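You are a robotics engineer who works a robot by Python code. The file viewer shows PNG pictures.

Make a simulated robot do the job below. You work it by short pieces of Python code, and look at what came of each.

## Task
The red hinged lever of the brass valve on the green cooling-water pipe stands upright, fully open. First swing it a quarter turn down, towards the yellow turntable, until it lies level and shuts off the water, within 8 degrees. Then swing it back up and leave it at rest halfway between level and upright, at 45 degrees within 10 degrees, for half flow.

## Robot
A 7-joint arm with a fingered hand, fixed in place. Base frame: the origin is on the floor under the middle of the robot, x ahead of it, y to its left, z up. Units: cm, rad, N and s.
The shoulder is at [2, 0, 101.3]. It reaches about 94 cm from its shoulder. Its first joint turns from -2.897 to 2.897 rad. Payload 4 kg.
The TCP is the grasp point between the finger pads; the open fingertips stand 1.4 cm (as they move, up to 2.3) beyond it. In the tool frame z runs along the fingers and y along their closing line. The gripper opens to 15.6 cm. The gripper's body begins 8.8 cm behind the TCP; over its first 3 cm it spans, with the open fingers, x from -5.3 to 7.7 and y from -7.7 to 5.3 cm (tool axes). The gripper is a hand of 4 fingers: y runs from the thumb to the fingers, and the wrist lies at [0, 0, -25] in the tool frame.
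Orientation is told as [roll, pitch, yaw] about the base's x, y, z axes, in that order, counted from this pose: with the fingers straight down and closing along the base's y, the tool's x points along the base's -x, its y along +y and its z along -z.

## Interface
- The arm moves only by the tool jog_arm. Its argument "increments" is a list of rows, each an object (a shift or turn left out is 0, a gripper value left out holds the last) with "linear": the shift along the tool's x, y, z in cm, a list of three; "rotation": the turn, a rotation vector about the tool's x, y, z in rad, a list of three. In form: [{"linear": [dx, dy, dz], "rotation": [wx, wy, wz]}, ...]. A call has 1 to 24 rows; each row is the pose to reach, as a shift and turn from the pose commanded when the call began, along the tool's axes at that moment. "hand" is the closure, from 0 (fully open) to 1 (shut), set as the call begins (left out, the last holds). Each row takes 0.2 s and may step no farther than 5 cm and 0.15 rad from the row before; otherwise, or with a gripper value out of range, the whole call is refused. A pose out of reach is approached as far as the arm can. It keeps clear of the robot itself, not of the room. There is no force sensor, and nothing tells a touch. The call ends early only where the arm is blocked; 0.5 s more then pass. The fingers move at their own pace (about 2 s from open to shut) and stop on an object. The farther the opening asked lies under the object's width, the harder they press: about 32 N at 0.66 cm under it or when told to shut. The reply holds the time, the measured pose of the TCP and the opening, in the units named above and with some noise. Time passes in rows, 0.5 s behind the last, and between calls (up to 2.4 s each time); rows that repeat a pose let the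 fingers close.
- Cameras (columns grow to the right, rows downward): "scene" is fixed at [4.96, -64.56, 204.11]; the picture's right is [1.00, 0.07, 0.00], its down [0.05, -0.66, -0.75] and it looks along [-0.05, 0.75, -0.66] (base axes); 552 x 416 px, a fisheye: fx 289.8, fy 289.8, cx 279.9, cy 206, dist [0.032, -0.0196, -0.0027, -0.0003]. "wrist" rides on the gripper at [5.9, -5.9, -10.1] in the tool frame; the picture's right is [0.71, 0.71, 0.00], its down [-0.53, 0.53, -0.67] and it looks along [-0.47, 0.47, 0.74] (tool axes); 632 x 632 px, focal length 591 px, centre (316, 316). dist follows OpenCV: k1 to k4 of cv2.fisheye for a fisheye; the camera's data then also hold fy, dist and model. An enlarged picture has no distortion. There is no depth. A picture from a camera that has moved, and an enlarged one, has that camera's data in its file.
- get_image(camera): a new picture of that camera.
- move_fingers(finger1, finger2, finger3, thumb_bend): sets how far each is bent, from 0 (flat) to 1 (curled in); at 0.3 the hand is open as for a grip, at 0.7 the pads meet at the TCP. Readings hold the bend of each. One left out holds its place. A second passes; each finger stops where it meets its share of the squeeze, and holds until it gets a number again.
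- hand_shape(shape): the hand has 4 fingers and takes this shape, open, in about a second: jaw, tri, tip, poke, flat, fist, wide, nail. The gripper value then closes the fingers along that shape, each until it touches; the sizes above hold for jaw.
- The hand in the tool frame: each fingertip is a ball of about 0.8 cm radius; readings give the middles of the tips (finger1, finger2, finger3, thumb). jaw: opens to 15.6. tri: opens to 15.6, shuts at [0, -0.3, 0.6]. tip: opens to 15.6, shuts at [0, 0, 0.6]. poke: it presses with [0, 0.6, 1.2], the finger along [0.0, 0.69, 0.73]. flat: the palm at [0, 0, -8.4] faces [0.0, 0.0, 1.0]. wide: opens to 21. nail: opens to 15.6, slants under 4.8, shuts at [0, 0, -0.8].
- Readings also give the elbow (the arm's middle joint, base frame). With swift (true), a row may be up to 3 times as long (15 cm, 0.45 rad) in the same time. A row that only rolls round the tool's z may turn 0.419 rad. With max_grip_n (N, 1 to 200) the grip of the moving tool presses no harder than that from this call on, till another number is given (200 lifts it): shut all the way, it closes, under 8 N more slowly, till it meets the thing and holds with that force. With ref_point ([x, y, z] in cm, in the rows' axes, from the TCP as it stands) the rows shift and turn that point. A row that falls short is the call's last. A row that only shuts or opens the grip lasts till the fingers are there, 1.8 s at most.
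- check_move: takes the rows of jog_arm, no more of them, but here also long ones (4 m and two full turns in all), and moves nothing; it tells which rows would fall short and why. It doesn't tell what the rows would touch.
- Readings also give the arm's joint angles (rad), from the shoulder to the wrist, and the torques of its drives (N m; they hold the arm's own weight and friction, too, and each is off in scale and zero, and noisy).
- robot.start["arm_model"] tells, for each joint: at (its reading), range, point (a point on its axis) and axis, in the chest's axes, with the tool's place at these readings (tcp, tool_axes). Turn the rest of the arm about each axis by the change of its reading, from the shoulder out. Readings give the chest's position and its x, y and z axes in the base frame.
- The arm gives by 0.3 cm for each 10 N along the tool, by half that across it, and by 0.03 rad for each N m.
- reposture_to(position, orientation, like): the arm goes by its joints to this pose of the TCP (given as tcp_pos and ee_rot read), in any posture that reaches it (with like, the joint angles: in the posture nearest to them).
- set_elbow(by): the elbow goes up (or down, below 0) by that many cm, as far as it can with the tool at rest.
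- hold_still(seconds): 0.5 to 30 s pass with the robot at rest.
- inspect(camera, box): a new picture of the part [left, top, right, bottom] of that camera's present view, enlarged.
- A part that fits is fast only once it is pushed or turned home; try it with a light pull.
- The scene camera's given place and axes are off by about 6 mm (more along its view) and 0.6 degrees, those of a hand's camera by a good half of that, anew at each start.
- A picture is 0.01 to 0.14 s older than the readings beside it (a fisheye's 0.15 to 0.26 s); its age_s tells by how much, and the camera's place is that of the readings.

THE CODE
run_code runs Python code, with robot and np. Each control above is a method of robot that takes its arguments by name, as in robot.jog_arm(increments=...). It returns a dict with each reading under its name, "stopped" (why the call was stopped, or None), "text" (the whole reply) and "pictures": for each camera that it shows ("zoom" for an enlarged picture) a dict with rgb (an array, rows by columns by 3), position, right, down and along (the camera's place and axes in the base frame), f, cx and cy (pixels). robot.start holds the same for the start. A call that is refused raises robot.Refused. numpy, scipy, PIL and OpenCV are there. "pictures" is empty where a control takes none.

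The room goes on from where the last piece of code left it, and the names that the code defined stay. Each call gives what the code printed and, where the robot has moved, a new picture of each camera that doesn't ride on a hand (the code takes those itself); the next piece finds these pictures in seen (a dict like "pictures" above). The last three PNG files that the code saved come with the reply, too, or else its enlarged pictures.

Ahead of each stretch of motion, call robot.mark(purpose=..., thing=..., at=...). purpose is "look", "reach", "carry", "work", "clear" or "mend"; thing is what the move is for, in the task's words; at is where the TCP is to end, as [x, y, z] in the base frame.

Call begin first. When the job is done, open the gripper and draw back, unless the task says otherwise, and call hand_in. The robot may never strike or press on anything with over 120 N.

Request:
begin()

```text
The code runs in /workdir/runs/start0.
t: 0.0
tcp_pos: [41.07, -0.75, 123.4]
ee_rot: [-0.001, 0.0, -0.001]
gripper_width: 15.59
shape: jaw
bend: [0.3, 0.3, 0.3, 0.3]
fingertips: [[8.62, 0.02, 0.61], [-0.06, 8.66, 0.62], [-8.61, -0.01, 0.57], [0.0, -8.56, 0.57]]
joint angles: [-1.958, -0.44, -1.405, 1.201, 2.669, -1.974, 1.943]
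joint torques: [0.66, 7.17, 3.71, -6.4, 0.04, -0.04, 0.14]
elbow: [10.45, -11.02, 131.26]
chest position: [-0.02, 0.05, 101.49]
chest axes: [[1.0, 0.0, 0.0], [0.0, 1.0, 0.0], [0.0, 0.0, 1.0]]
at 0 s; pictures: scene
```

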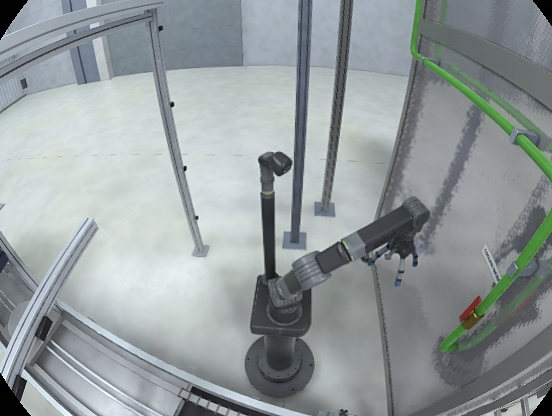

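```python
from PIL import Image
import json
print(robot.start.keys())
print(robot.start['arm_model'])
for k,v in robot.start['pictures'].items():
    print(k,{a:b for a,b in v.items() if a!='rgb'})
r=robot.inspect(camera='scene',box=[420,230,552,370])
z1=r['pictures']['zoom']
print({a:b for a,b in z1.items() if a!='rgb'})
Image.fromarray(z1['rgb']).save('z1.png')
r=robot.get_image(camera='wrist')
w0=r['pictures']['wrist']
print({a:b for a,b in w0.items() if a!='rgb'})
Image.fromarray(w0['rgb']).save('w0.png')
s0=robot.start['pictures']['scene']
Image.fromarray(s0['rgb']).resize((1380,1040),Image.LANCZOS).save('s0.png')
```

```text
dict_keys(['stopped', 'text', 't', 'tcp_pos', 'ee_rot', 'gripper_width', 'shape', 'bend', 'fingertips', 'joint angles', 'joint torques', 'elbow', 'chest position', 'chest axes', 'pictures', 'arm_model'])
{'at': [-1.95878, -0.4393, -1.40482, 1.20009, 2.66774, -1.97449, 1.94308], 'range': [[-2.86234, 2.86234], [-1.46608, 2.05949], [-2.56563, 2.56563], [0.03491, 2.56563], [-2.86234, 2.86234], [-2.00713, 0.95993], [-3.00197, 3.00197]], 'point': [[2.0, 0.0, -16.47], [2.0, 0.0, 0.0], [3.57, -3.85, 8.84], [10.43, -10.91, 29.74], [19.82, -9.07, 37.37], [41.04, -0.79, 47.12], [41.04, -0.79, 40.12]], 'axis': [[0.0, 0.0, -1.0], [-0.9257, -0.3784, 0.0], [0.1609, -0.3936, 0.9051], [-0.4907, 0.7637, 0.4194], [0.8565, 0.3343, 0.3933], [0.3635, -0.9316, 0.0001], [0.0006, 0.0002, -1.0]], 'slides': [False, False, False, False, False, False, False], 'tcp': [41.05, -0.79, 22.08], 'tool_axes': [[-1.0, 0.0002, -0.0006], [0.0002, 1.0, 0.0002], [0.0006, 0.0002, -1.0]]}
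scene {'position': array([  4.96, -64.56, 204.11]), 'right': array([0.9974, 0.0725, 0.    ]), 'down': array([ 0.0478, -0.6581, -0.7514]), 'along': array([-0.0545,  0.7495, -0.6598]), 'f': 289.8, 'cx': 279.9, 'cy': 206.0, 'fy': 289.8, 'dist': array([ 0.032 , -0.0196, -0.0027, -0.0003]), 'model': 'fisheye', 'age_s': 0.172}
wrist {'position': array([ 35.14,  -6.59, 133.46]), 'right': array([-7.059e-01,  7.083e-01, -3.000e-04]), 'down': array([0.527 , 0.5256, 0.6678]), 'along': array([ 0.4732,  0.4712, -0.7443]), 'f': 591.0, 'cx': 316.0, 'cy': 316.0, 'age_s': 0.028}
{'position': array([  4.96, -64.56, 204.11]), 'right': array([0.9974, 0.0725, 0.    ]), 'down': array([ 0.0478, -0.6581, -0.7514]), 'along': array([-0.0545,  0.7495, -0.6598]), 'f': 492.0, 'cx': -257.2, 'cy': 10.0, 'age_s': 0.172}
{'position': array([ 35.14,  -6.59, 133.46]), 'right': array([-7.059e-01,  7.083e-01, -3.000e-04]), 'down': array([0.527 , 0.5256, 0.6678]), 'along': array([ 0.4732,  0.4712, -0.7443]), 'f': 591.0, 'cx': 316.0, 'cy': 316.0, 'age_s': 0.028}
at 0 s; pictures: z1.png, w0.png, s0.png
```

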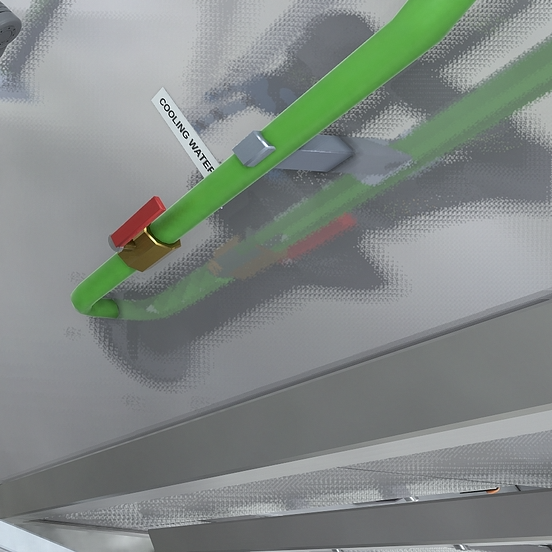

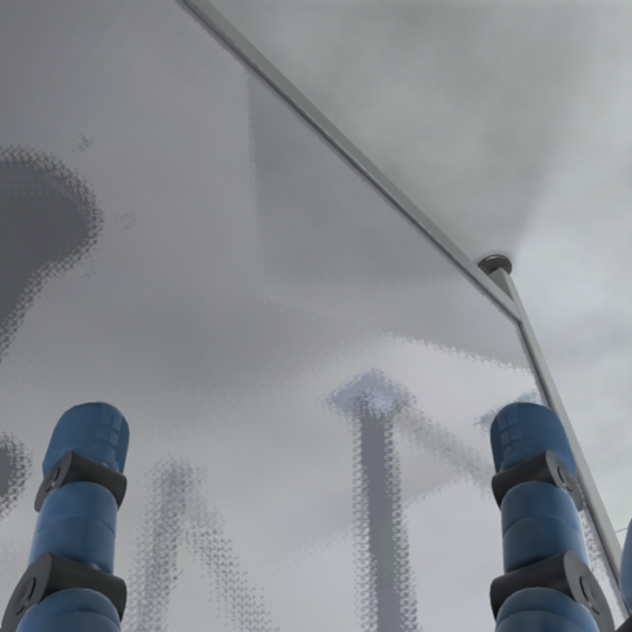

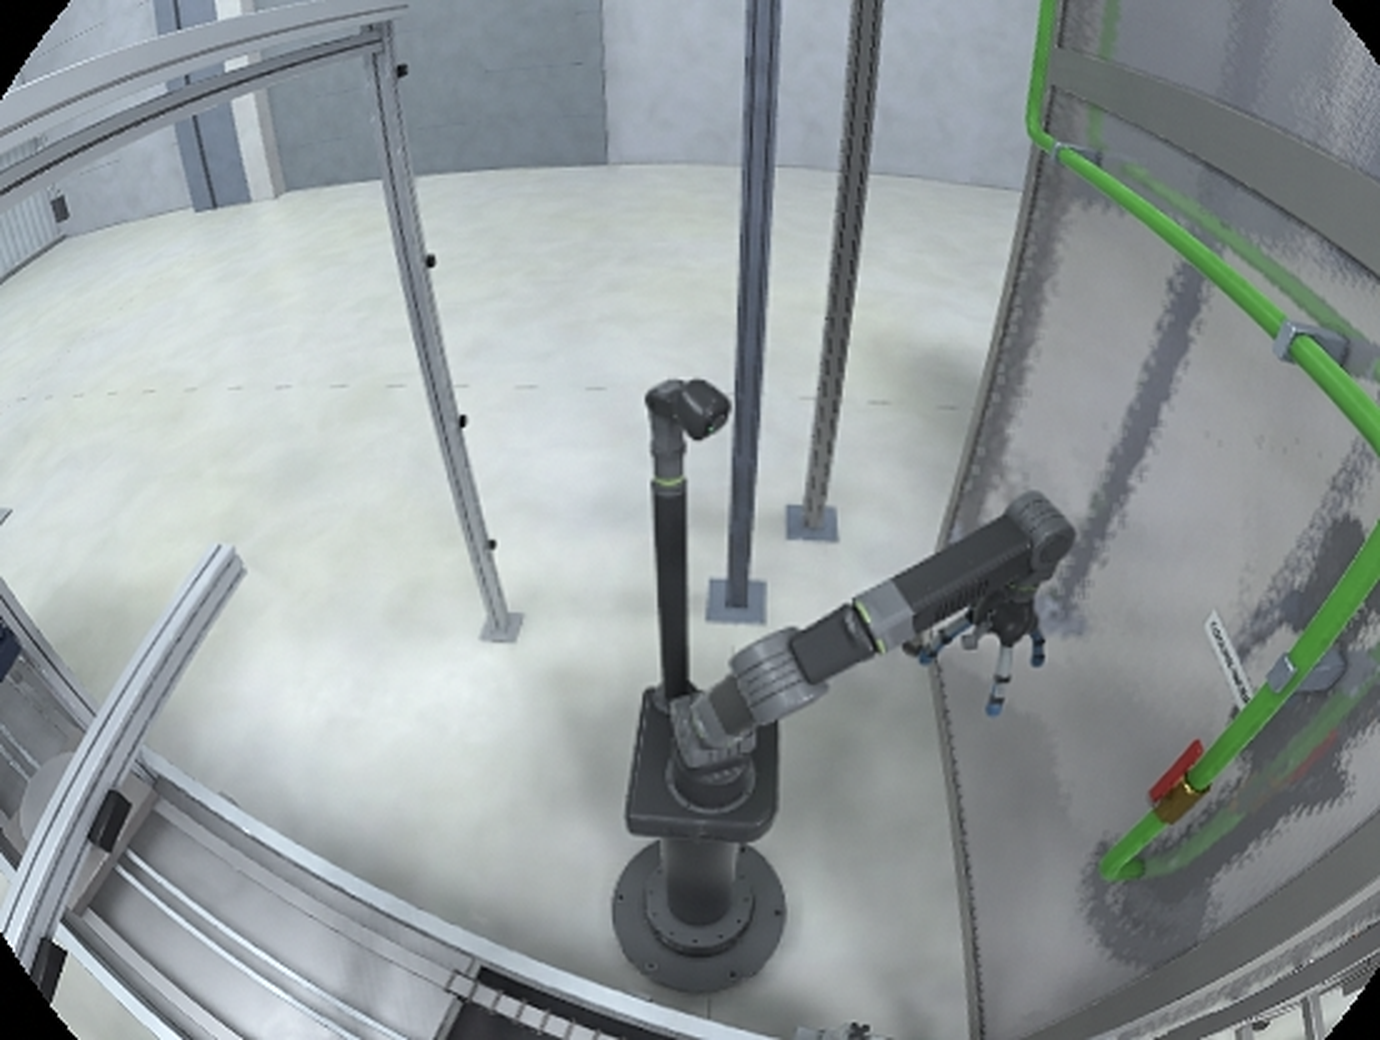

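```python
r=robot.inspect(camera='scene',box=[450,285,500,335])
z2=r['pictures']['zoom']
print({a:b for a,b in z2.items() if a!='rgb'})
Image.fromarray(z2['rgb']).save('z2.png')
r=robot.inspect(camera='scene',box=[280,330,552,416])
z3=r['pictures']['zoom']
print({a:b for a,b in z3.items() if a!='rgb'})
Image.fromarray(z3['rgb']).save('z3.png')
r=robot.inspect(camera='scene',box=[0,200,280,416])
z4=r['pictures']['zoom']
print({a:b for a,b in z4.items() if a!='rgb'})
Image.fromarray(z4['rgb']).save('z4.png')
```

```text
{'position': array([  4.96, -64.56, 204.11]), 'right': array([0.9974, 0.0725, 0.    ]), 'down': array([ 0.0478, -0.6581, -0.7514]), 'along': array([-0.0545,  0.7495, -0.6598]), 'f': 1594.2, 'cx': -1078.6, 'cy': -452.5, 'age_s': 0.172}
{'position': array([  4.96, -64.56, 204.11]), 'right': array([0.9974, 0.0725, 0.    ]), 'down': array([ 0.0478, -0.6581, -0.7514]), 'along': array([-0.0545,  0.7495, -0.6598]), 'f': 257.4, 'cx': -0.3, 'cy': -0.3, 'age_s': 0.172}
{'position': array([  4.96, -64.56, 204.11]), 'right': array([0.9974, 0.0725, 0.    ]), 'down': array([ 0.0478, -0.6581, -0.7514]), 'along': array([-0.0545,  0.7495, -0.6598]), 'f': 253.8, 'cx': 544.1, 'cy': 7.5, 'age_s': 0.172}
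at 0 s; pictures: z2.png, z3.png, z4.png
```

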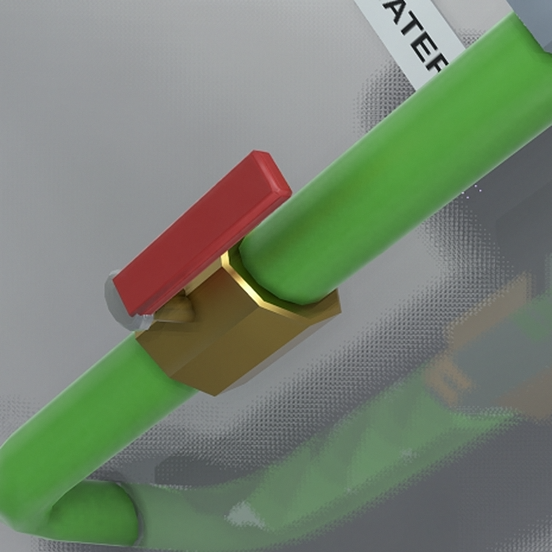

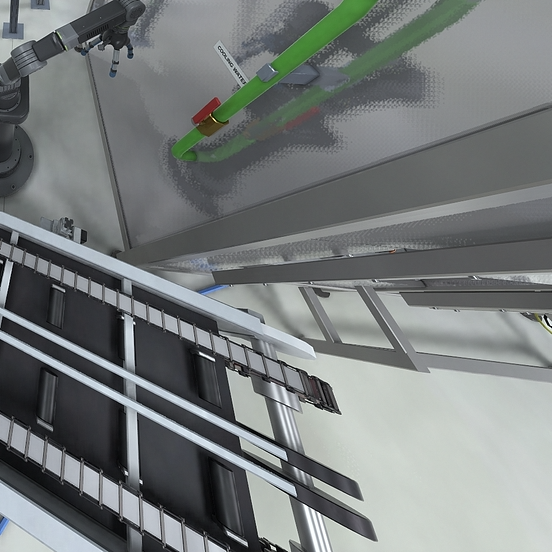

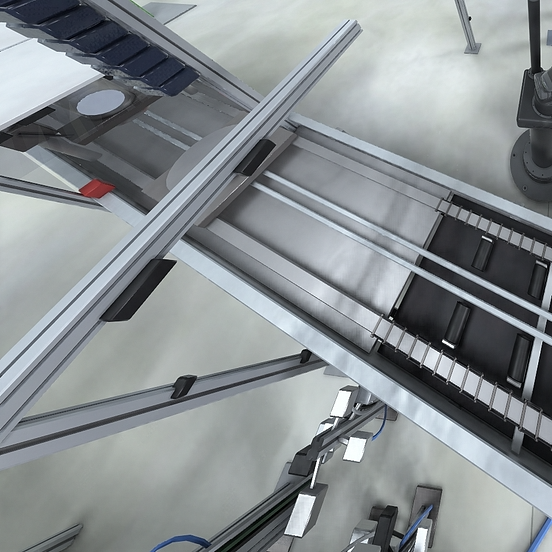

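```python
def zoom(box,name,cam='scene'):
    r=robot.inspect(camera=cam,box=box)
    z=r['pictures']['zoom']
    print(name,{a:(np.round(b,4).tolist() if a!='model' else b) for a,b in z.items() if a!='rgb'})
    Image.fromarray(z['rgb']).save(name+'.png')
    return z
za=zoom([380,380,552,416],'za')
zb=zoom([340,0,552,230],'zb')
zc=zoom([0,0,280,210],'zc')
```

```text
za {'position': [4.96, -64.56, 204.11], 'right': [0.9974, 0.0725, 0.0], 'down': [0.0478, -0.6581, -0.7514], 'along': [-0.0545, 0.7495, -0.6598], 'f': 317.9, 'cx': -129.9, 'cy': -129.9, 'age_s': 0.172}
zb {'position': [4.96, -64.56, 204.11], 'right': [0.9974, 0.0725, 0.0], 'down': [0.0478, -0.6581, -0.7514], 'along': [-0.0545, 0.7495, -0.6598], 'f': 243.9, 'cx': 28.7, 'cy': 522.9, 'age_s': 0.172}
zc {'position': [4.96, -64.56, 204.11], 'right': [0.9974, 0.0725, 0.0], 'down': [0.0478, -0.6581, -0.7514], 'along': [-0.0545, 0.7495, -0.6598], 'f': 255.0, 'cx': 546.7, 'cy': 546.7, 'age_s': 0.172}
at 0 s; pictures: za.png, zb.png, zc.png
```

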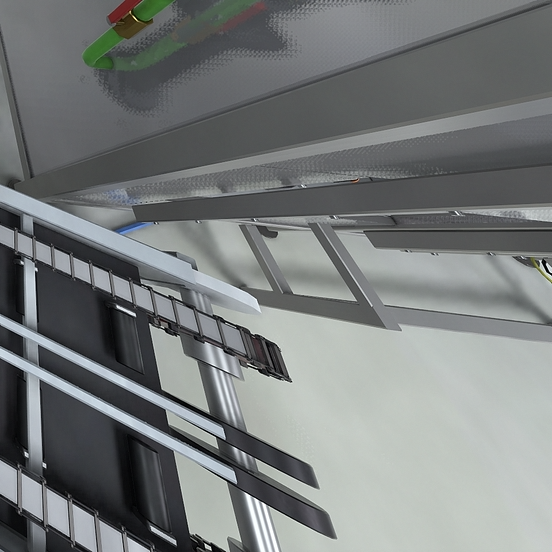

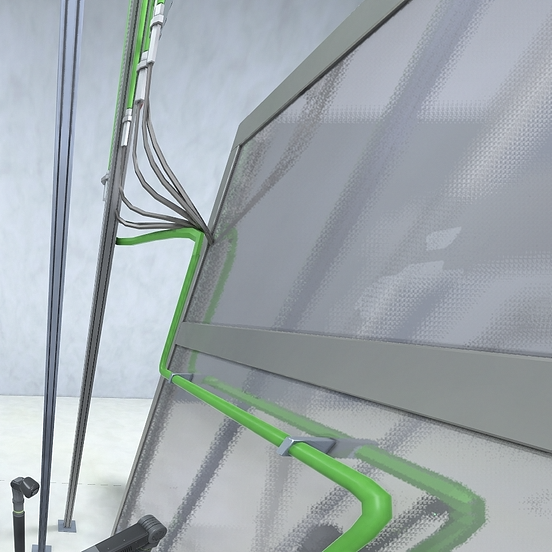

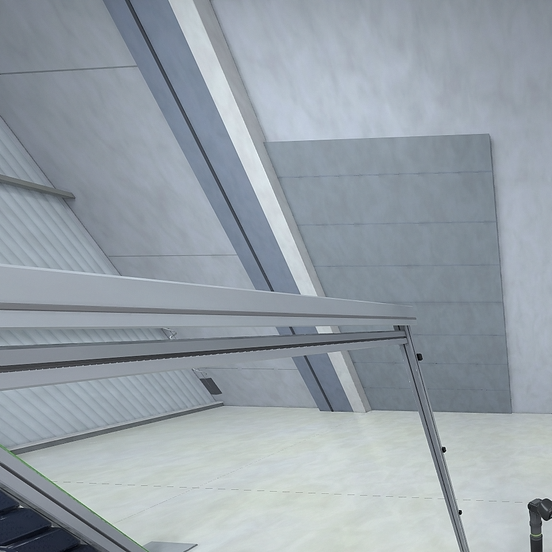

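```python
import cv2
def ray(p,u,v):
    if p.get('model')=='fisheye':
        K=np.array([[p['f'],0,p['cx']],[0,p['fy'],p['cy']],[0,0,1]])
        x,y=cv2.fisheye.undistortPoints(np.array([[[u,v]]],float),K,np.array(p['dist']))[0,0]
    else:
        x=(u-p['cx'])/p['f']; y=(v-p['cy'])/p['f']
    d=x*np.array(p['right'])+y*np.array(p['down'])+np.array(p['along'])
    return np.array(p['position'],float),d/np.linalg.norm(d)
def proj(p,X):
    d=np.array(X,float)-p['position']
    c=np.array([d@p['right'],d@p['down'],d@p['along']])
    if p.get('model')=='fisheye':
        r=np.hypot(c[0],c[1]);th=np.arctan2(r,c[2]);k=p['dist']
        td=th*(1+k[0]*th**2+k[1]*th**4+k[2]*th**6+k[3]*th**8)
        return np.array([p['cx']+p['f']*td*c[0]/r,p['cy']+p['fy']*td*c[1]/r])
    return np.array([p['cx']+p['f']*c[0]/c[2],p['cy']+p['f']*c[1]/c[2]])
def tri(rs):
    A=np.zeros((3,3));b=np.zeros(3)
    for o,d in rs:
        M=np.eye(3)-np.outer(d,d);A+=M;b+=M@o
    X=np.linalg.solve(A,b)
    return X,[np.linalg.norm(np.cross(X-o,d)) for o,d in rs]
def atz(r,z):
    o,d=r;return o+d*(z-o[2])/d[2]
def atx(r,x):
    o,d=r;return o+d*(x-o[0])/d[0]
print('foot wrist',atz(ray(w0,494,265),0))
for z in [0,5,10,15]:
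    print(z,atz(ray(w0,520,320),z),atz(ray(w0,185,0),z), atz(ray(s0,935/2.5,670/2.5),z),atz(ray(s0,975/2.5,1030/2.5),z),atz(ray(z3,127,255),z))
print('foot scene',atz(ray(s0,912/2.5,650/2.5),0))
for x in [55,60,65,70,75,80]:
    print(x,atx(ray(z2,128,300),x),atx(ray(z2,272,172),x))
zd=zoom([345,230,400,285],'zd')
ze=zoom([455,250,552,347],'ze')
```

```text
foot wrist [70.93656564 99.77170079  0.        ]
0 [ 77.18757316 123.14749434   0.        ] [77.29863563 -2.57055553  0.        ] [77.85130848 89.82182614  0.        ] [ 76.6014939  -35.44665598   0.        ] [ 75.58656968 -45.29401968   0.        ]
5 [ 75.61228569 118.28695581   5.        ] [75.71918727 -2.72114164  5.        ] [76.06571962 86.03999707  5.        ] [ 74.84652124 -36.15983378   5.        ] [ 73.85645921 -45.76597059   5.        ]
10 [ 74.03699822 113.42641729  10.        ] [74.13973891 -2.87172775 10.        ] [74.28013076 82.25816801 10.        ] [ 73.09154858 -36.87301157  10.        ] [ 72.12634874 -46.23792151  10.        ]
15 [ 72.46171075 108.56587876  15.        ] [72.56029055 -3.02231387 15.        ] [72.4945419  78.47633894 15.        ] [ 71.33657592 -37.58618937  15.        ] [ 70.39623827 -46.70987243  15.        ]
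foot scene [70.39263824 98.75461808  0.        ]
55 [ 55.         -30.3861288  133.89275667] [ 55.         -30.35630548 145.10791921]
60 [ 60.         -26.9714734  126.87664522] [ 60.         -26.93867014 139.21242752]
65 [ 65.         -23.556818   119.86053378] [ 65.         -23.5210348  133.31693584]
70 [ 70.         -20.14216261 112.84442233] [ 70.         -20.10339946 127.42144415]
75 [ 75.         -16.72750721 105.82831089] [ 75.         -16.68576411 121.52595246]
80 [ 80.         -13.31285181  98.81219944] [ 80.         -13.26812877 115.63046078]
zd {'position': [4.96, -64.56, 204.11], 'right': [0.9974, 0.0725, 0.0], 'down': [0.0478, -0.6581, -0.7514], 'along': [-0.0545, 0.7495, -0.6598], 'f': 2059.2, 'cx': -421.6, 'cy': -114.8, 'age_s': 0.172}
ze {'position': [4.96, -64.56, 204.11], 'right': [0.9974, 0.0725, 0.0], 'down': [0.0478, -0.6581, -0.7514], 'along': [-0.0545, 0.7495, -0.6598], 'f': 643.2, 'cx': -443.0, 'cy': -37.6, 'age_s': 0.172}
at 0 s; pictures: zd.png, ze.png
```

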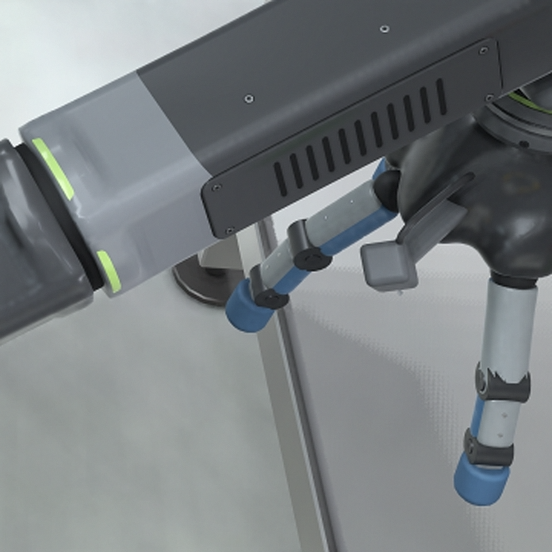

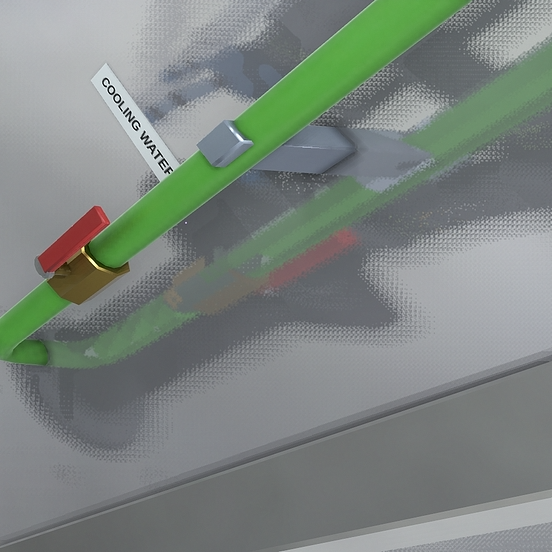

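```python
def mirror(r,xw):
    o,d=r;o=o.copy();d=d.copy();o[0]=2*xw-o[0];d[0]*=-1;return o,d
for xw in [70,72,74,76]:
    print(xw,tri([ray(ze,101,214),mirror(ray(ze,352,237),xw)]), atx(ray(z2,110,515),xw))
zf=zoom([470,280,552,345],'zf')
# robot camera mast
zg=zoom([245,140,305,200],'zg')
```

```text
70 (array([ 58.04949133, -28.45094453, 141.2794017 ]), [np.float64(0.300856420316225), np.float64(0.3008564203162215)]) [ 70.         -27.95659276 103.05481483]
72 (array([ 59.68200951, -27.34057997, 139.34734149]), [np.float64(0.3101078477552255), np.float64(0.31010784775522215)]) [ 72.         -26.83102673  99.94733681]
74 (array([ 61.31452769, -26.23021541, 137.41528127]), [np.float64(0.3193592751942267), np.float64(0.31935927519422147)]) [ 74.         -25.70546071  96.8398588 ]
76 (array([ 62.94704588, -25.11985085, 135.48322105]), [np.float64(0.32861070263321374), np.float64(0.3286107026332288)]) [ 76.         -24.57989468  93.73238078]
zf {'position': [4.96, -64.56, 204.11], 'right': [0.9974, 0.0725, 0.0], 'down': [0.0478, -0.6581, -0.7514], 'along': [-0.0545, 0.7495, -0.6598], 'f': 725.9, 'cx': -565.8, 'cy': -119.7, 'age_s': 0.172}
zg {'position': [4.96, -64.56, 204.11], 'right': [0.9974, 0.0725, 0.0], 'down': [0.0478, -0.6581, -0.7514], 'along': [-0.0545, 0.7495, -0.6598], 'f': 2059.2, 'cx': 311.7, 'cy': 536.1, 'age_s': 0.172}
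at 0 s; pictures: zf.png, zg.png
```

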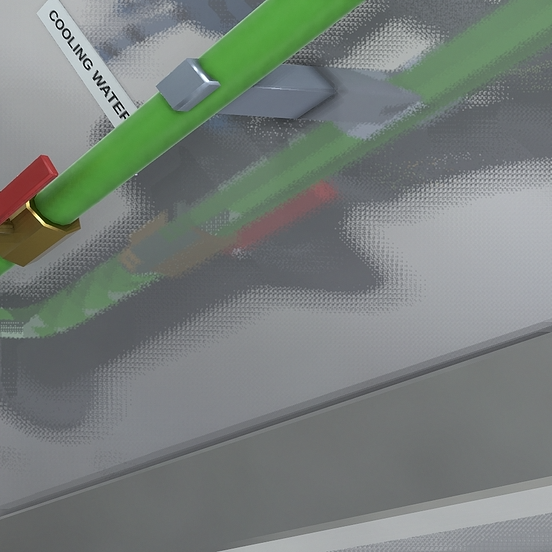

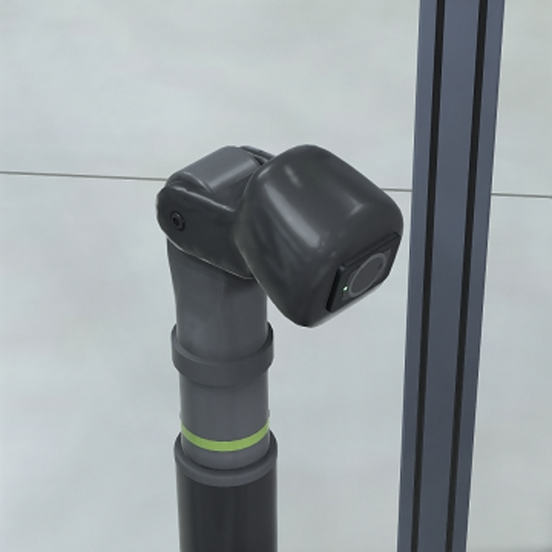

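```python
zh=zoom([130,340,430,416],'zh')
zi=zoom([470,300,552,416],'zi')
from scipy.spatial.transform import Rotation as Rot
am=robot.start['arm_model']
q0=np.array(am['at']);P=np.array(am['point']);AX=np.array(am['axis']);AX/=np.linalg.norm(AX,axis=1)[:,None]
rng=np.array(am['range']);chest=np.array([0,0,101.3])
def fk(q,full=False):
    R=np.eye(3);t=np.zeros(3);pts=[]
    for i in range(7):
        pts.append(R@P[i]+t+chest)
        Ri=Rot.from_rotvec(AX[i]*(q[i]-q0[i])).as_matrix()
        t=t+R@(P[i]-Ri@P[i]);R=R@Ri
    p=R@np.array(am['tcp'])+t+chest;Rt=R@np.array(am['tool_axes']).T
    return (p,Rt,np.array(pts)) if full else (p,Rt)
R0=np.diag([-1.,1,-1])
def Rof(e): return Rot.from_euler('xyz',e).as_matrix()@R0
def eof(R): return Rot.from_matrix(R@R0.T).as_euler('xyz')
print(fk(robot.start['joint angles']))
from scipy.optimize import least_squares
def ik(p,R,qi,w=0.02):
    def f(q):
        a,b=fk(q)
        return np.r_[(a-p)/10,Rot.from_matrix(b@R.T).as_rotvec()*3,w*(q-qi)]
    s=least_squares(f,np.clip(qi,rng[:,0]+.011,rng[:,1]-.011),bounds=(rng[:,0]+.01,rng[:,1]-.01))
    return s.x,np.linalg.norm(s.fun[:6])
Rf=Rof([0,-np.pi/2,0])
for roll in [0,90,-90,180]:
    Rg=Rf@Rot.from_rotvec([0,0,np.radians(roll)]).as_matrix()
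    q=q0.copy();p0=np.array(robot.start['tcp_pos'])
    rv=Rot.from_matrix(R0.T@Rg).as_rotvec()
    for s in np.linspace(0,1,21):
        q,e=ik(p0+(np.array([46,-26,134])-p0)*s,R0@Rot.from_rotvec(rv*s).as_matrix(),q)
    print(roll,np.round(q,2),round(e,3),np.round(fk(q,True)[2][3],1))
    q,e=ik(np.array([61,-26,134]),Rg,q);print('  ',np.round(q,2),round(e,3))
```

```text
zh {'position': [4.96, -64.56, 204.11], 'right': [0.9974, 0.0725, 0.0], 'down': [0.0478, -0.6581, -0.7514], 'along': [-0.0545, 0.7495, -0.6598], 'f': 392.4, 'cx': 275.5, 'cy': -14.5, 'age_s': 0.172}
zi {'position': [4.96, -64.56, 204.11], 'right': [0.9974, 0.0725, 0.0], 'down': [0.0478, -0.6581, -0.7514], 'along': [-0.0545, 0.7495, -0.6598], 'f': 314.9, 'cx': -123.6, 'cy': -123.6, 'age_s': 0.172}
(array([ 41.0483367 ,  -0.80072208, 123.34062348]), array([[-1.00000010e+00,  1.87177328e-04, -3.94928380e-04],
       [ 1.86413276e-04,  9.99998693e-01,  1.63057668e-03],
       [ 3.95192859e-04,  1.63038259e-03, -9.99998793e-01]]))
0 [-1.15 -1.31 -0.79  1.92  1.79 -0.62  1.88] 0.0 [ -8.2 -29.2 112.1]
   [-1.54 -1.16 -1.05  1.58  1.61 -0.51  1.95] 0.0
90 [-0.81 -0.94 -0.94  1.92  2.76 -0.27  2.79] 0.0 [-13.2 -20.2 122.2]
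   [-1.34 -0.75 -1.33  1.58  2.74 -0.16  2.82] 0.0
-90 [-1.31 -1.46 -0.69  1.92  1.61 -0.81  0.35] 0.0 [ -4.1 -31.5 107.9]
   [-1.65 -1.32 -0.91  1.58  1.43 -0.69  0.37] 0.0
180 [-1.27 -1.46 -1.18  2.03  2.85  0.24  2.99] 2.483 [ -4.2 -31.8 106.5]
   [-1.73 -1.46 -1.18  1.56  2.85  0.14  2.99] 2.075
at 0 s; pictures: zh.png, zi.png
```

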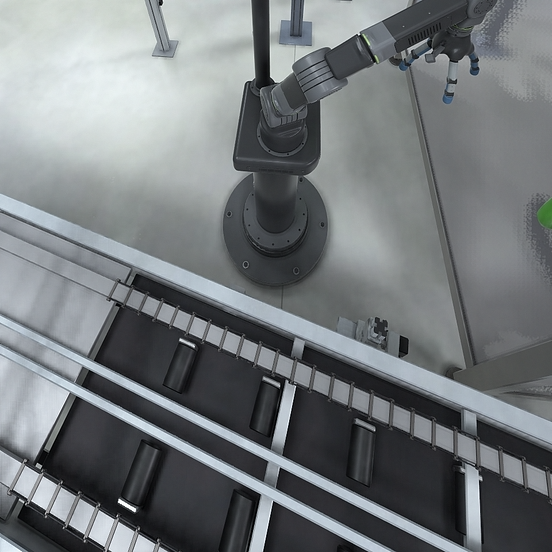

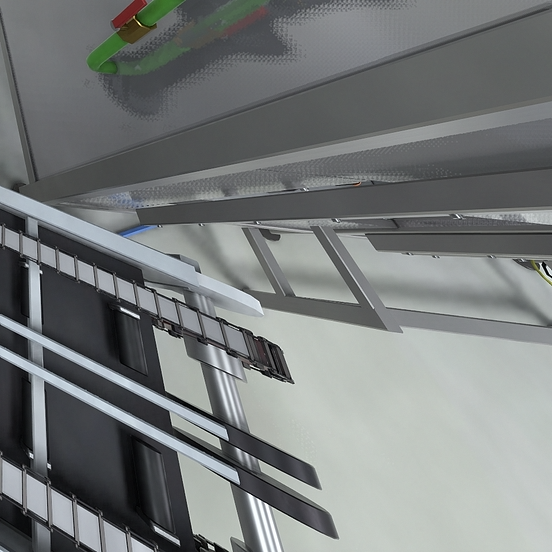

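```python
def Rz_(a): return Rot.from_rotvec([0,0,a]).as_matrix()
def Ry_(a): return Rot.from_rotvec([0,a,0]).as_matrix()
def Rx_(a): return Rot.from_rotvec([a,0,0]).as_matrix()
Pc=np.array([41.05,-0.78,123.38]);Rc=R0.copy()
def rows_of(poses):
    return [dict(linear=np.round(Rc.T@(p-Pc),4).tolist(),rotation=np.round(Rot.from_matrix(Rc.T@R).as_rotvec(),5).tolist()) for p,R in poses]
def steps(poses):
    pp,RR=Pc,Rc;o=[]
    for p,R in poses:
        o.append((round(np.linalg.norm(p-pp),2),round(Rot.from_matrix(RR.T@R).magnitude(),3)));pp,RR=p,R
    return np.array(o)
def show(r):
    for k in ['stopped','t','tcp_pos','ee_rot','gripper_width','bend','fingertips','joint angles','joint torques','elbow']:
        print(k,r.get(k))
def go(poses,**kw):
    global Pc,Rc,last
    r=robot.jog_arm(increments=rows_of(poses),**kw)
    Pc,Rc=poses[-1][0].copy(),poses[-1][1].copy();last=r
    show(r);print('cmd',np.round(Pc,2),'rot err',np.round(Rot.from_matrix(Rof(r['ee_rot'])@Rc.T).as_rotvec(),3))
    return r
def ori(yaw,pitch,roll): return Rz_(np.radians(yaw))@Ry_(np.radians(pitch))@R0@Rz_(np.radians(roll))
def ease(n,a=0.15):
    t=np.linspace(0,1,n+1);tm=(t[1:]+t[:-1])/2
    v=np.minimum(1,np.minimum(tm,1-tm)/a);return np.cumsum(v)/v.sum()
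A=np.array([46,-17,134.])
posesA=[(Pc+(A-Pc)*s,ori(-20*s,-85*s,-160*s)) for s in ease(24,0.08)]
print(steps(posesA).max(0))
q=q0.copy()
for p,R in posesA[1::2]:
    q,e=ik(p,R,q);print(np.round(q,2),round(e,3),np.round(fk(q,True)[2][3],1))
def wcam(p,R): return dict(position=p+R@np.array([5.9,-5.9,-10.1]),right=R@np.array([.707,.707,0]),down=R@np.array([-.526,.526,-.668]),along=R@np.array([-.472,.472,.744]),f=591,cx=316,cy=316)
c=wcam(*posesA[-1])
print(proj(c,[61,-26,125]),proj(c,[61,-26,138]))
for uv in [(0,0),(632,0),(632,632),(0,632),(316,316)]:
    d=ray(c,*uv)[1];print(uv,np.degrees([np.arctan2(d[1],d[0]),np.arcsin(d[2])]))
print(robot.check_move(increments=rows_of(posesA))['text'])
```

```text
[0.91  0.141]
[-1.87 -0.47 -1.29  1.24  2.62 -1.93  1.84] 0.0 [  9.4 -12.1 130.9]
[-1.74 -0.55 -1.09  1.31  2.5  -1.86  1.65] 0.0 [  7.9 -14.6 130. ]
[-1.66 -0.63 -0.94  1.39  2.37 -1.79  1.46] 0.0 [  6.6 -17.1 128.9]
[-1.61 -0.71 -0.83  1.47  2.24 -1.73  1.27] 0.0 [  5.5 -19.3 127.6]
[-1.57 -0.79 -0.74  1.56  2.12 -1.67  1.07] 0.0 [  4.4 -21.2 126.2]
[-1.53 -0.86 -0.67  1.64  2.   -1.61  0.87] 0.0 [  3.4 -22.9 124.7]
[-1.49 -0.93 -0.63  1.73  1.88 -1.54  0.67] 0.0 [  2.3 -24.3 123.3]
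[-1.46 -0.98 -0.6   1.82  1.76 -1.46  0.47] 0.0 [  1.2 -25.5 121.9]
[-1.42 -1.03 -0.58  1.9   1.63 -1.38  0.27] 0.0 [ 1.000e-01 -2.640e+01  1.206e+02]
[-1.38 -1.07 -0.59  1.98  1.5  -1.29  0.08] 0.0 [ -1.2 -27.  119.6]
[-1.33 -1.1  -0.61  2.05  1.35 -1.19 -0.09] 0.0 [ -2.6 -27.3 118.8]
[-1.3  -1.11 -0.63  2.08  1.27 -1.14 -0.17] 0.0 [ -3.3 -27.4 118.5]
[313.37868872 197.05236109] [451.94676431 -50.83440059]
(0, 0) [ -0.66569316 -26.77206375]
(632, 0) [-48.65300485  -5.23933558]
(632, 632) [-91.05166605 -37.93851719]
(0, 632) [-13.04867306 -76.91900449]
(316, 316) [-42.28223079 -41.89822183]
every row is in reach
fingertips at the last pose, as now bent (base frame): [[46.2, -20.2, 142.0], [43.5, -24.7, 131.0], [46.9, -14.2, 125.9], [49.6, -9.7, 136.9]]
at 0 s; pictures: scene
```

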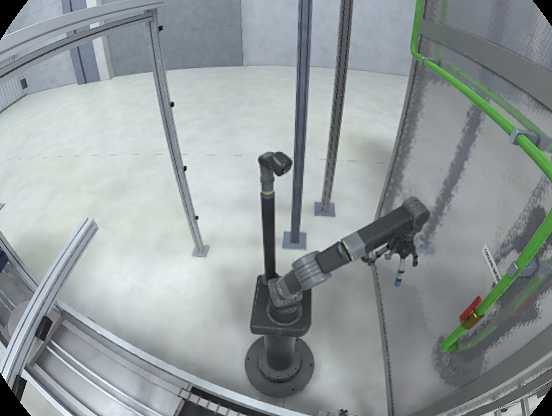

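```python
A=np.array([45,-18,135.])
posesA=[(Pc+(A-Pc)*s,ori(-22*s-8*np.sin(np.pi*s),-94*s,-180*s)) for s in ease(24,0.05)]
print(steps(posesA).T)
q=q0.copy()
for p,R in posesA[1::2]:
    q,e=ik(p,R,q);print(np.round(q,2),round(e,3),np.round(fk(q,True)[2][3],1))
c=wcam(*posesA[-1])
print(proj(c,[61,-26,125]),proj(c,[61,-26,138]))
for uv in [(0,0),(632,0),(632,632),(0,632),(316,316)]:
    d=ray(c,*uv)[1];print(uv,np.degrees([np.arctan2(d[1],d[0]),np.arcsin(d[2])]))
try: print(robot.check_move(increments=rows_of(posesA))['text'])
except Exception as e: print(e)
```

```text
[[0.39  0.93  0.93  0.93  0.93  0.93  0.93  0.93  0.93  0.93  0.93  0.93
  0.93  0.93  0.93  0.93  0.93  0.93  0.93  0.93  0.93  0.93  0.93  0.39 ]
 [0.052 0.125 0.125 0.126 0.128 0.13  0.132 0.135 0.137 0.14  0.142 0.145
  0.147 0.149 0.151 0.152 0.153 0.154 0.155 0.155 0.155 0.155 0.155 0.065]]
[-1.83 -0.48 -1.23  1.26  2.59 -1.91  1.82] 0.0 [  8.9 -12.6 130.8]
[-1.7  -0.56 -1.03  1.34  2.46 -1.84  1.65] 0.0 [  7.3 -15.2 129.9]
[-1.63 -0.64 -0.89  1.43  2.32 -1.78  1.47] 0.0 [  5.9 -17.4 128.8]
[-1.57 -0.71 -0.78  1.52  2.18 -1.72  1.28] 0.0 [  4.6 -19.3 127.7]
[-1.53 -0.78 -0.69  1.62  2.04 -1.67  1.08] 0.0 [  3.5 -20.9 126.5]
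[-1.49 -0.84 -0.63  1.71  1.91 -1.61  0.87] 0.0 [  2.4 -22.3 125.3]
[-1.45 -0.9  -0.59  1.81  1.78 -1.55  0.64] 0.0 [  1.2 -23.6 124. ]
[-1.41 -0.95 -0.57  1.9   1.64 -1.47  0.41] 0.0 [-1.000e-01 -2.480e+01  1.227e+02]
[-1.36 -1.01 -0.57  1.99  1.51 -1.37  0.18] 0.0 [ -1.5 -25.7 121.3]
[-1.3  -1.06 -0.58  2.07  1.37 -1.26 -0.04] 0.0 [ -3.1 -26.5 119.9]
[-1.24 -1.1  -0.61  2.14  1.21 -1.13 -0.24] 0.0 [ -4.9 -26.9 118.8]
[-1.2  -1.12 -0.65  2.18  1.08 -1.04 -0.36] 0.0 [ -6.  -27.  118.1]
[187.15538733 217.28142077] [366.36390566  30.08816789]
(0, 0) [-12.65649717 -23.04043457]
(632, 0) [-49.65518037  12.14108064]
(632, 632) [-91.98601685 -16.09179857]
(0, 632) [-60.9130795  -61.52928665]
(316, 316) [-53.3390616  -24.78025551]
every row is in reach
fingertips at the last pose, as now bent (base frame): [[45.0, -18.0, 143.6], [42.3, -26.2, 135.1], [46.1, -18.5, 126.5], [48.8, -10.3, 135.1]]
at 0 s; pictures: scene
```

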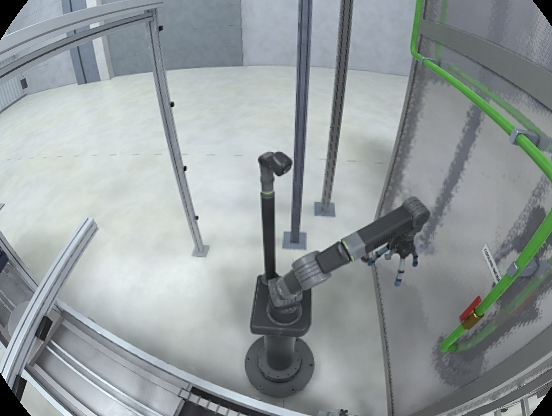

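```python
P0=Pc.copy()
fA=lambda s:(P0+(A-P0)*s,ori(-22*s-8*np.sin(np.pi*s),-94*s,-180*s))
ss=np.linspace(0,1,201);Rs=[fA(s)[1] for s in ss]
L=np.r_[0,np.cumsum([Rot.from_matrix(Rs[i].T@Rs[i+1]).magnitude() for i in range(200)])]
posesA=[fA(np.interp(u*L[-1],L,ss)) for u in ease(24,0.07)]
print(steps(posesA).max(0))
assert steps(posesA)[:,1].max()<0.15
robot.mark(purpose='reach',thing='red lever of the brass valve',at=A.tolist())
r=go(posesA)
def wpic(name):
    w=robot.get_image(camera='wrist')['pictures']['wrist'];Image.fromarray(w['rgb']).save(name+'.png');return w
w1=wpic('w1')
```

```text
[1.08  0.146]
stopped None
t 5.2
tcp_pos [44.93, -18.0, 135.05]
ee_rot [3.123, 1.498, -0.403]
gripper_width 15.59
bend [0.3, 0.3, 0.3, 0.3]
fingertips [[8.62, 0.02, 0.61], [-0.06, 8.66, 0.62], [-8.61, -0.01, 0.57], [0.0, -8.56, 0.57]]
joint angles [-1.197, -1.121, -0.653, 2.185, 1.072, -1.033, -0.354]
joint torques [1.04, 7.7, 5.93, -6.04, -0.82, 0.45, 0.15]
elbow [-5.86, -26.77, 118.13]
cmd [ 45. -18. 135.] rot err [-0.002 -0.002 -0.   ]
at 5 s; pictures: scene, w1.png
```

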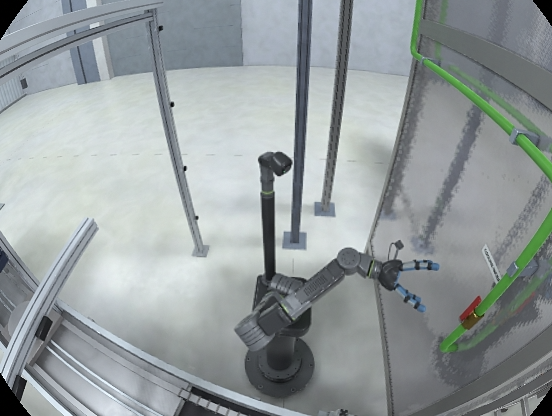

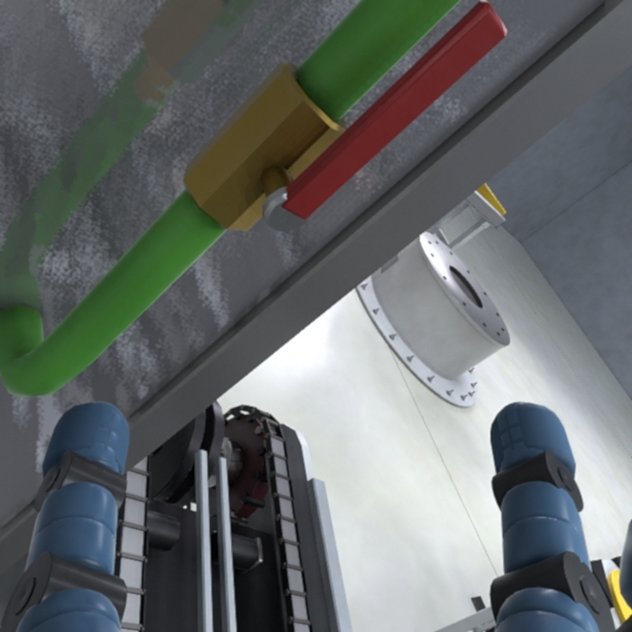

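```python
y1=zoom([420,150,540,270],'y1','wrist')
y2=zoom([512,512,632,632],'y2','wrist')
v1=zoom([240,0,520,280],'v1','wrist')
print(ray(w1,490,200),ray(w1,620,590))
```

```text
y1 {'position': [37.45, -8.59, 140.01], 'right': [-0.3129, -0.6346, 0.7066], 'down': [-0.7796, -0.2534, -0.5727], 'along': [0.5425, -0.7301, -0.4154], 'f': 3112.6, 'cx': -547.7, 'cy': 874.3, 'age_s': 0.025}
y2 {'position': [37.45, -8.59, 140.01], 'right': [-0.3129, -0.6346, 0.7066], 'down': [-0.7796, -0.2534, -0.5727], 'along': [0.5425, -0.7301, -0.4154], 'f': 3112.6, 'cx': -1032.3, 'cy': -1032.3, 'age_s': 0.025}
v1 {'position': [37.45, -8.59, 140.01], 'right': [-0.3129, -0.6346, 0.7066], 'down': [-0.7796, -0.2534, -0.5727], 'along': [0.5425, -0.7301, -0.4154], 'f': 1334.0, 'cx': 171.5, 'cy': 713.3, 'age_s': 0.025}
(array([ 37.45,  -8.59, 140.01]), array([ 0.56885144, -0.81755367, -0.08952116])) (array([ 37.45,  -8.59, 140.01]), array([ 0.01653392, -0.96519964, -0.26099097]))
at 5 s; pictures: y1.png, y2.png, v1.png
```

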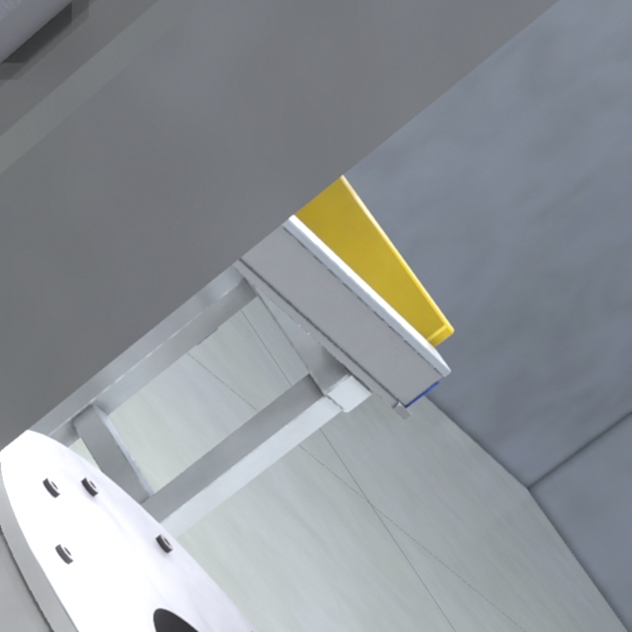

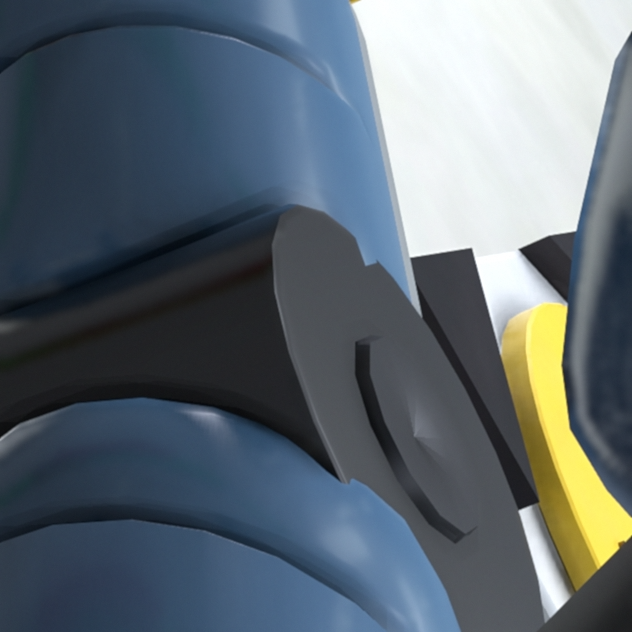

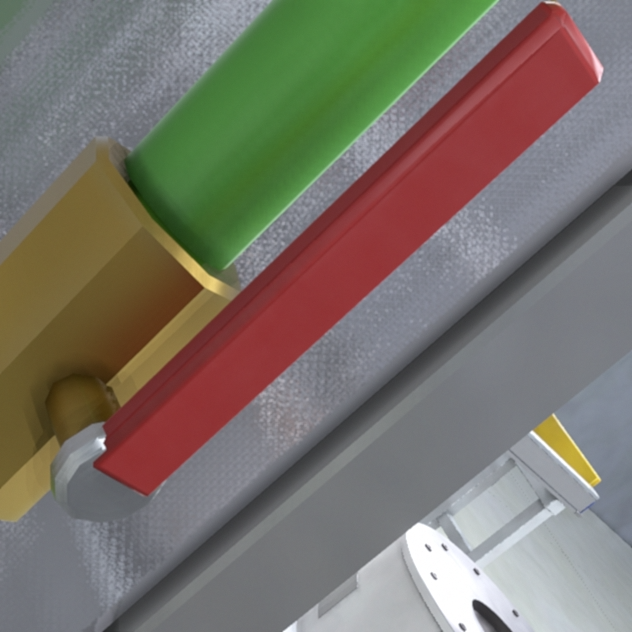

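```python
v2=zoom([240,140,345,245],'v2','wrist')
v3=zoom([425,0,530,105],'v3','wrist')
z5=zoom([455,290,487,322],'z5')
for n,a,b in [('bot+y',(94,465),(113,279)),('bot-y',(147,494),(131,316)),('top+y',(560,12),(254,152)),('top-y',(601,80),(273,193))]:
    print(n,tri([ray(v1,*a),ray(z2,*b)]))
```

```text
v2 {'position': [37.45, -8.59, 140.01], 'right': [-0.3129, -0.6346, 0.7066], 'down': [-0.7796, -0.2534, -0.5727], 'along': [0.5425, -0.7301, -0.4154], 'f': 3557.3, 'cx': 457.4, 'cy': 1059.4, 'age_s': 0.025}
v3 {'position': [37.45, -8.59, 140.01], 'right': [-0.3129, -0.6346, 0.7066], 'down': [-0.7796, -0.2534, -0.5727], 'along': [0.5425, -0.7301, -0.4154], 'f': 3557.3, 'cx': -656.1, 'cy': 1902.0, 'age_s': 0.025}
z5 {'position': [4.96, -64.56, 204.11], 'right': [0.9974, 0.0725, 0.0], 'down': [0.0478, -0.6581, -0.7514], 'along': [-0.0545, 0.7495, -0.6598], 'f': 2059.2, 'cx': -1392.2, 'cy': -600.5, 'age_s': 0.17}
bot+y (array([ 57.83408351, -27.36235474, 129.79185532]), [np.float64(0.11610520106243978), np.float64(0.11610520106243634)])
bot-y (array([ 57.80148672, -29.07292809, 129.83946871]), [np.float64(0.11657991247774156), np.float64(0.11657991247774296)])
top+y (array([ 57.76700411, -27.35021608, 141.94925452]), [np.float64(0.33292231158725893), np.float64(0.3329223115872639)])
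top-y (array([ 57.60449871, -29.120702  , 141.88861457]), [np.float64(0.31700110880242666), np.float64(0.317001108802414)])
at 5 s; pictures: v2.png, v3.png, z5.png
```

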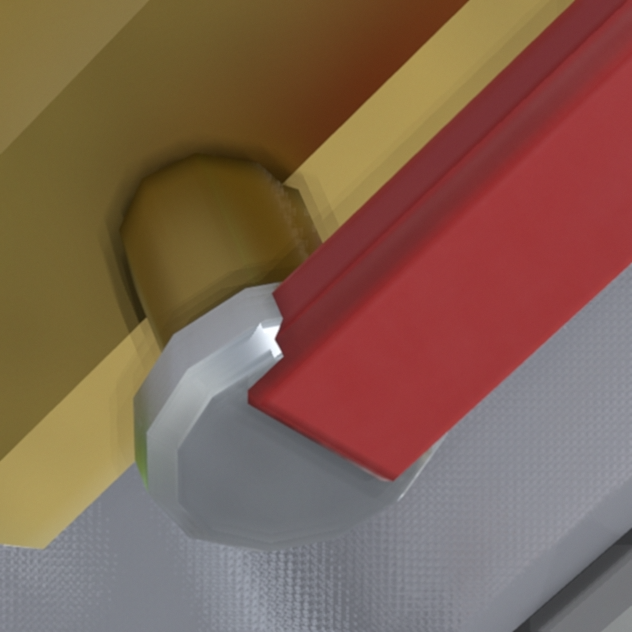

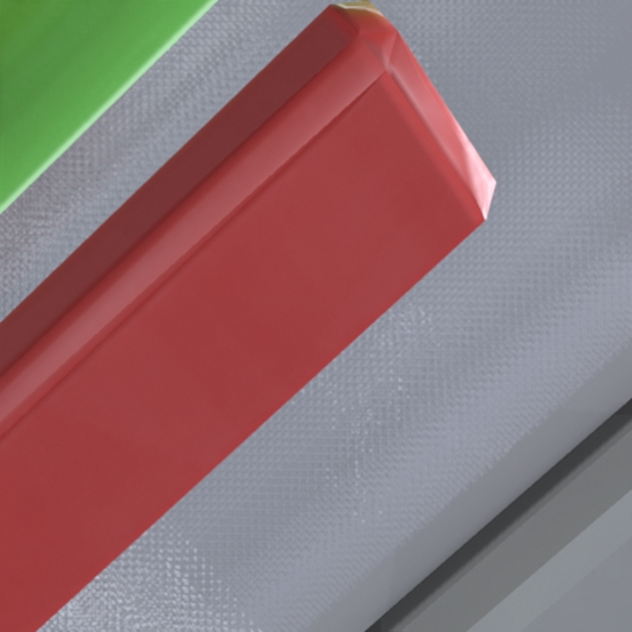

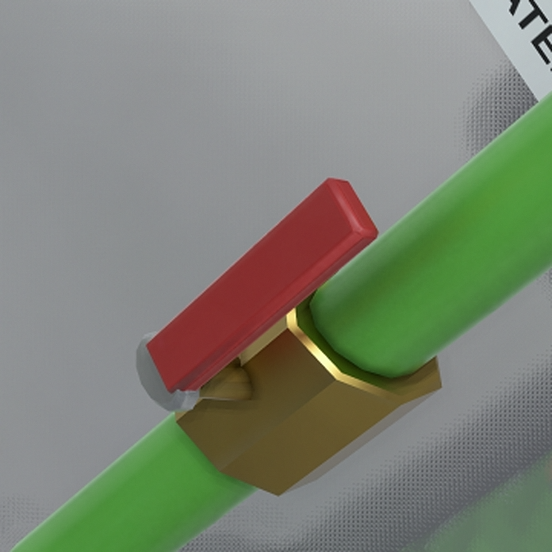

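```python
sA=zoom([385,235,445,320],'sA')
rA=last
robot.mark(purpose='reach',thing='red lever of the brass valve',at=[57.7,-28.2,139.7])
r=robot.hand_shape(shape='tip');show(r)
w1b=wpic('w1b')
```

```text
sA {'position': [4.96, -64.56, 204.11], 'right': [0.9974, 0.0725, 0.0], 'down': [0.0478, -0.6581, -0.7514], 'along': [-0.0545, 0.7495, -0.6598], 'f': 1534.8, 'cx': -530.9, 'cy': -160.7, 'age_s': 0.17}
stopped None
t 6.2
tcp_pos [44.93, -18.0, 135.04]
ee_rot [-3.132, 1.499, -0.373]
gripper_width 15.6
bend [0.07, 0.3, 0.07, 0.26]
fingertips [[11.05, 0.02, -0.83], [-0.06, 8.66, 0.62], [-11.13, 0.02, -0.77], [0.0, -8.56, 0.57]]
joint angles [-1.197, -1.121, -0.653, 2.185, 1.072, -1.033, -0.353]
joint torques [0.61, 8.43, 6.17, -6.09, -0.78, 0.37, 0.17]
elbow [-5.86, -26.77, 118.13]
at 6 s; pictures: scene, sA.png, w1b.png
```

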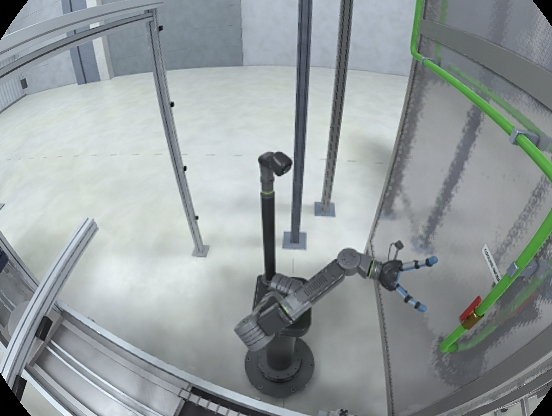

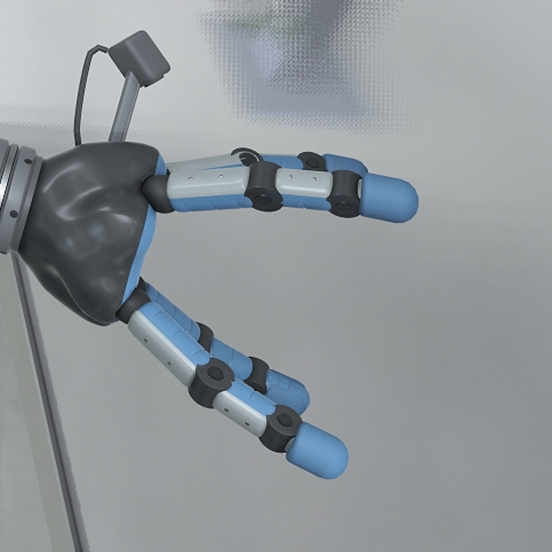

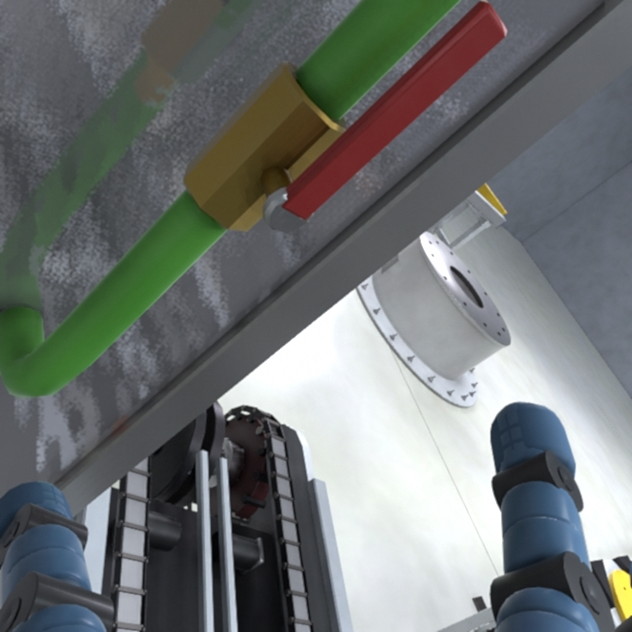

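```python
def tips(r): return np.array(r['tcp_pos'])+np.array(r['fingertips'])@Rof(r['ee_rot']).T
for t in tips(rA): print(np.round(t,2),proj(sA,t),proj(w1,t))
for t in tips(robot.start): print(np.round(t,2),proj(zd,t),proj(w0,t))
def mk(p,pts,name,sc=1):
    im=p['rgb'].copy()
    for X,rad in pts:
        u=proj(p,X);dd=np.linalg.norm(np.array(X)-p['position']);al=(np.array(X)-p['position'])@p['along']
        cv2.circle(im,tuple(np.round(u*8).astype(int)),int(8*max(1,rad*p['f']/al)),(255,255,0),1,cv2.LINE_AA,3)
    Image.fromarray(im).resize((int(im.shape[1]*sc),int(im.shape[0]*sc)),Image.LANCZOS).save(name+'.png')
mk(sA,[(t,0.8) for t in tips(rA)],'m1',2)
mk(w1,[(t,0.8) for t in tips(rA)],'m2',1.5)
mk(zd,[(t,0.8) for t in tips(robot.start)],'m3',2)
B=np.array([51.,-28.2,140.3]);RB=ori(0,-84,-180)
c=wcam(B,RB);print(proj(c,[57.8,-28.2,129.7]),proj(c,[57.8,-28.2,142]))
print(atx(ray(ze,215,145),61))
```

```text
[ 44.91 -18.   143.69] [383.03731249 191.73980347] [708.76375419 -32.70277305]
[ 42.26 -26.26 135.05] [318.4892222 444.2257715] [524.60429407 436.09819658]
[ 46.04 -18.45 126.5 ] [283.36274548 389.29143958] [113.8974816  435.73772307]
[ 48.67 -10.28 135.08] [339.09860881 173.09103609] [-57.70826163 -30.67369525]
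[ 32.45  -0.72 122.79] [238.28583401 305.38824026] [695.53876289 -25.97959729]
[ 41.14   7.91 122.77] [381.37589559 179.57906245] [518.47242449 438.19010674]
[ 49.68  -0.77 122.83] [602.32775135 326.78651717] [109.13475752 438.11942493]
[ 41.06  -9.31 122.84] [463.75171039 470.0779346 ] [-66.71220296 -22.73313773]
[141.79347876 300.29817468] [375.55137705  98.46731215]
[ 61.         -28.12169378 154.15239366]
at 6 s; pictures: m1.png, m2.png, m3.png
```

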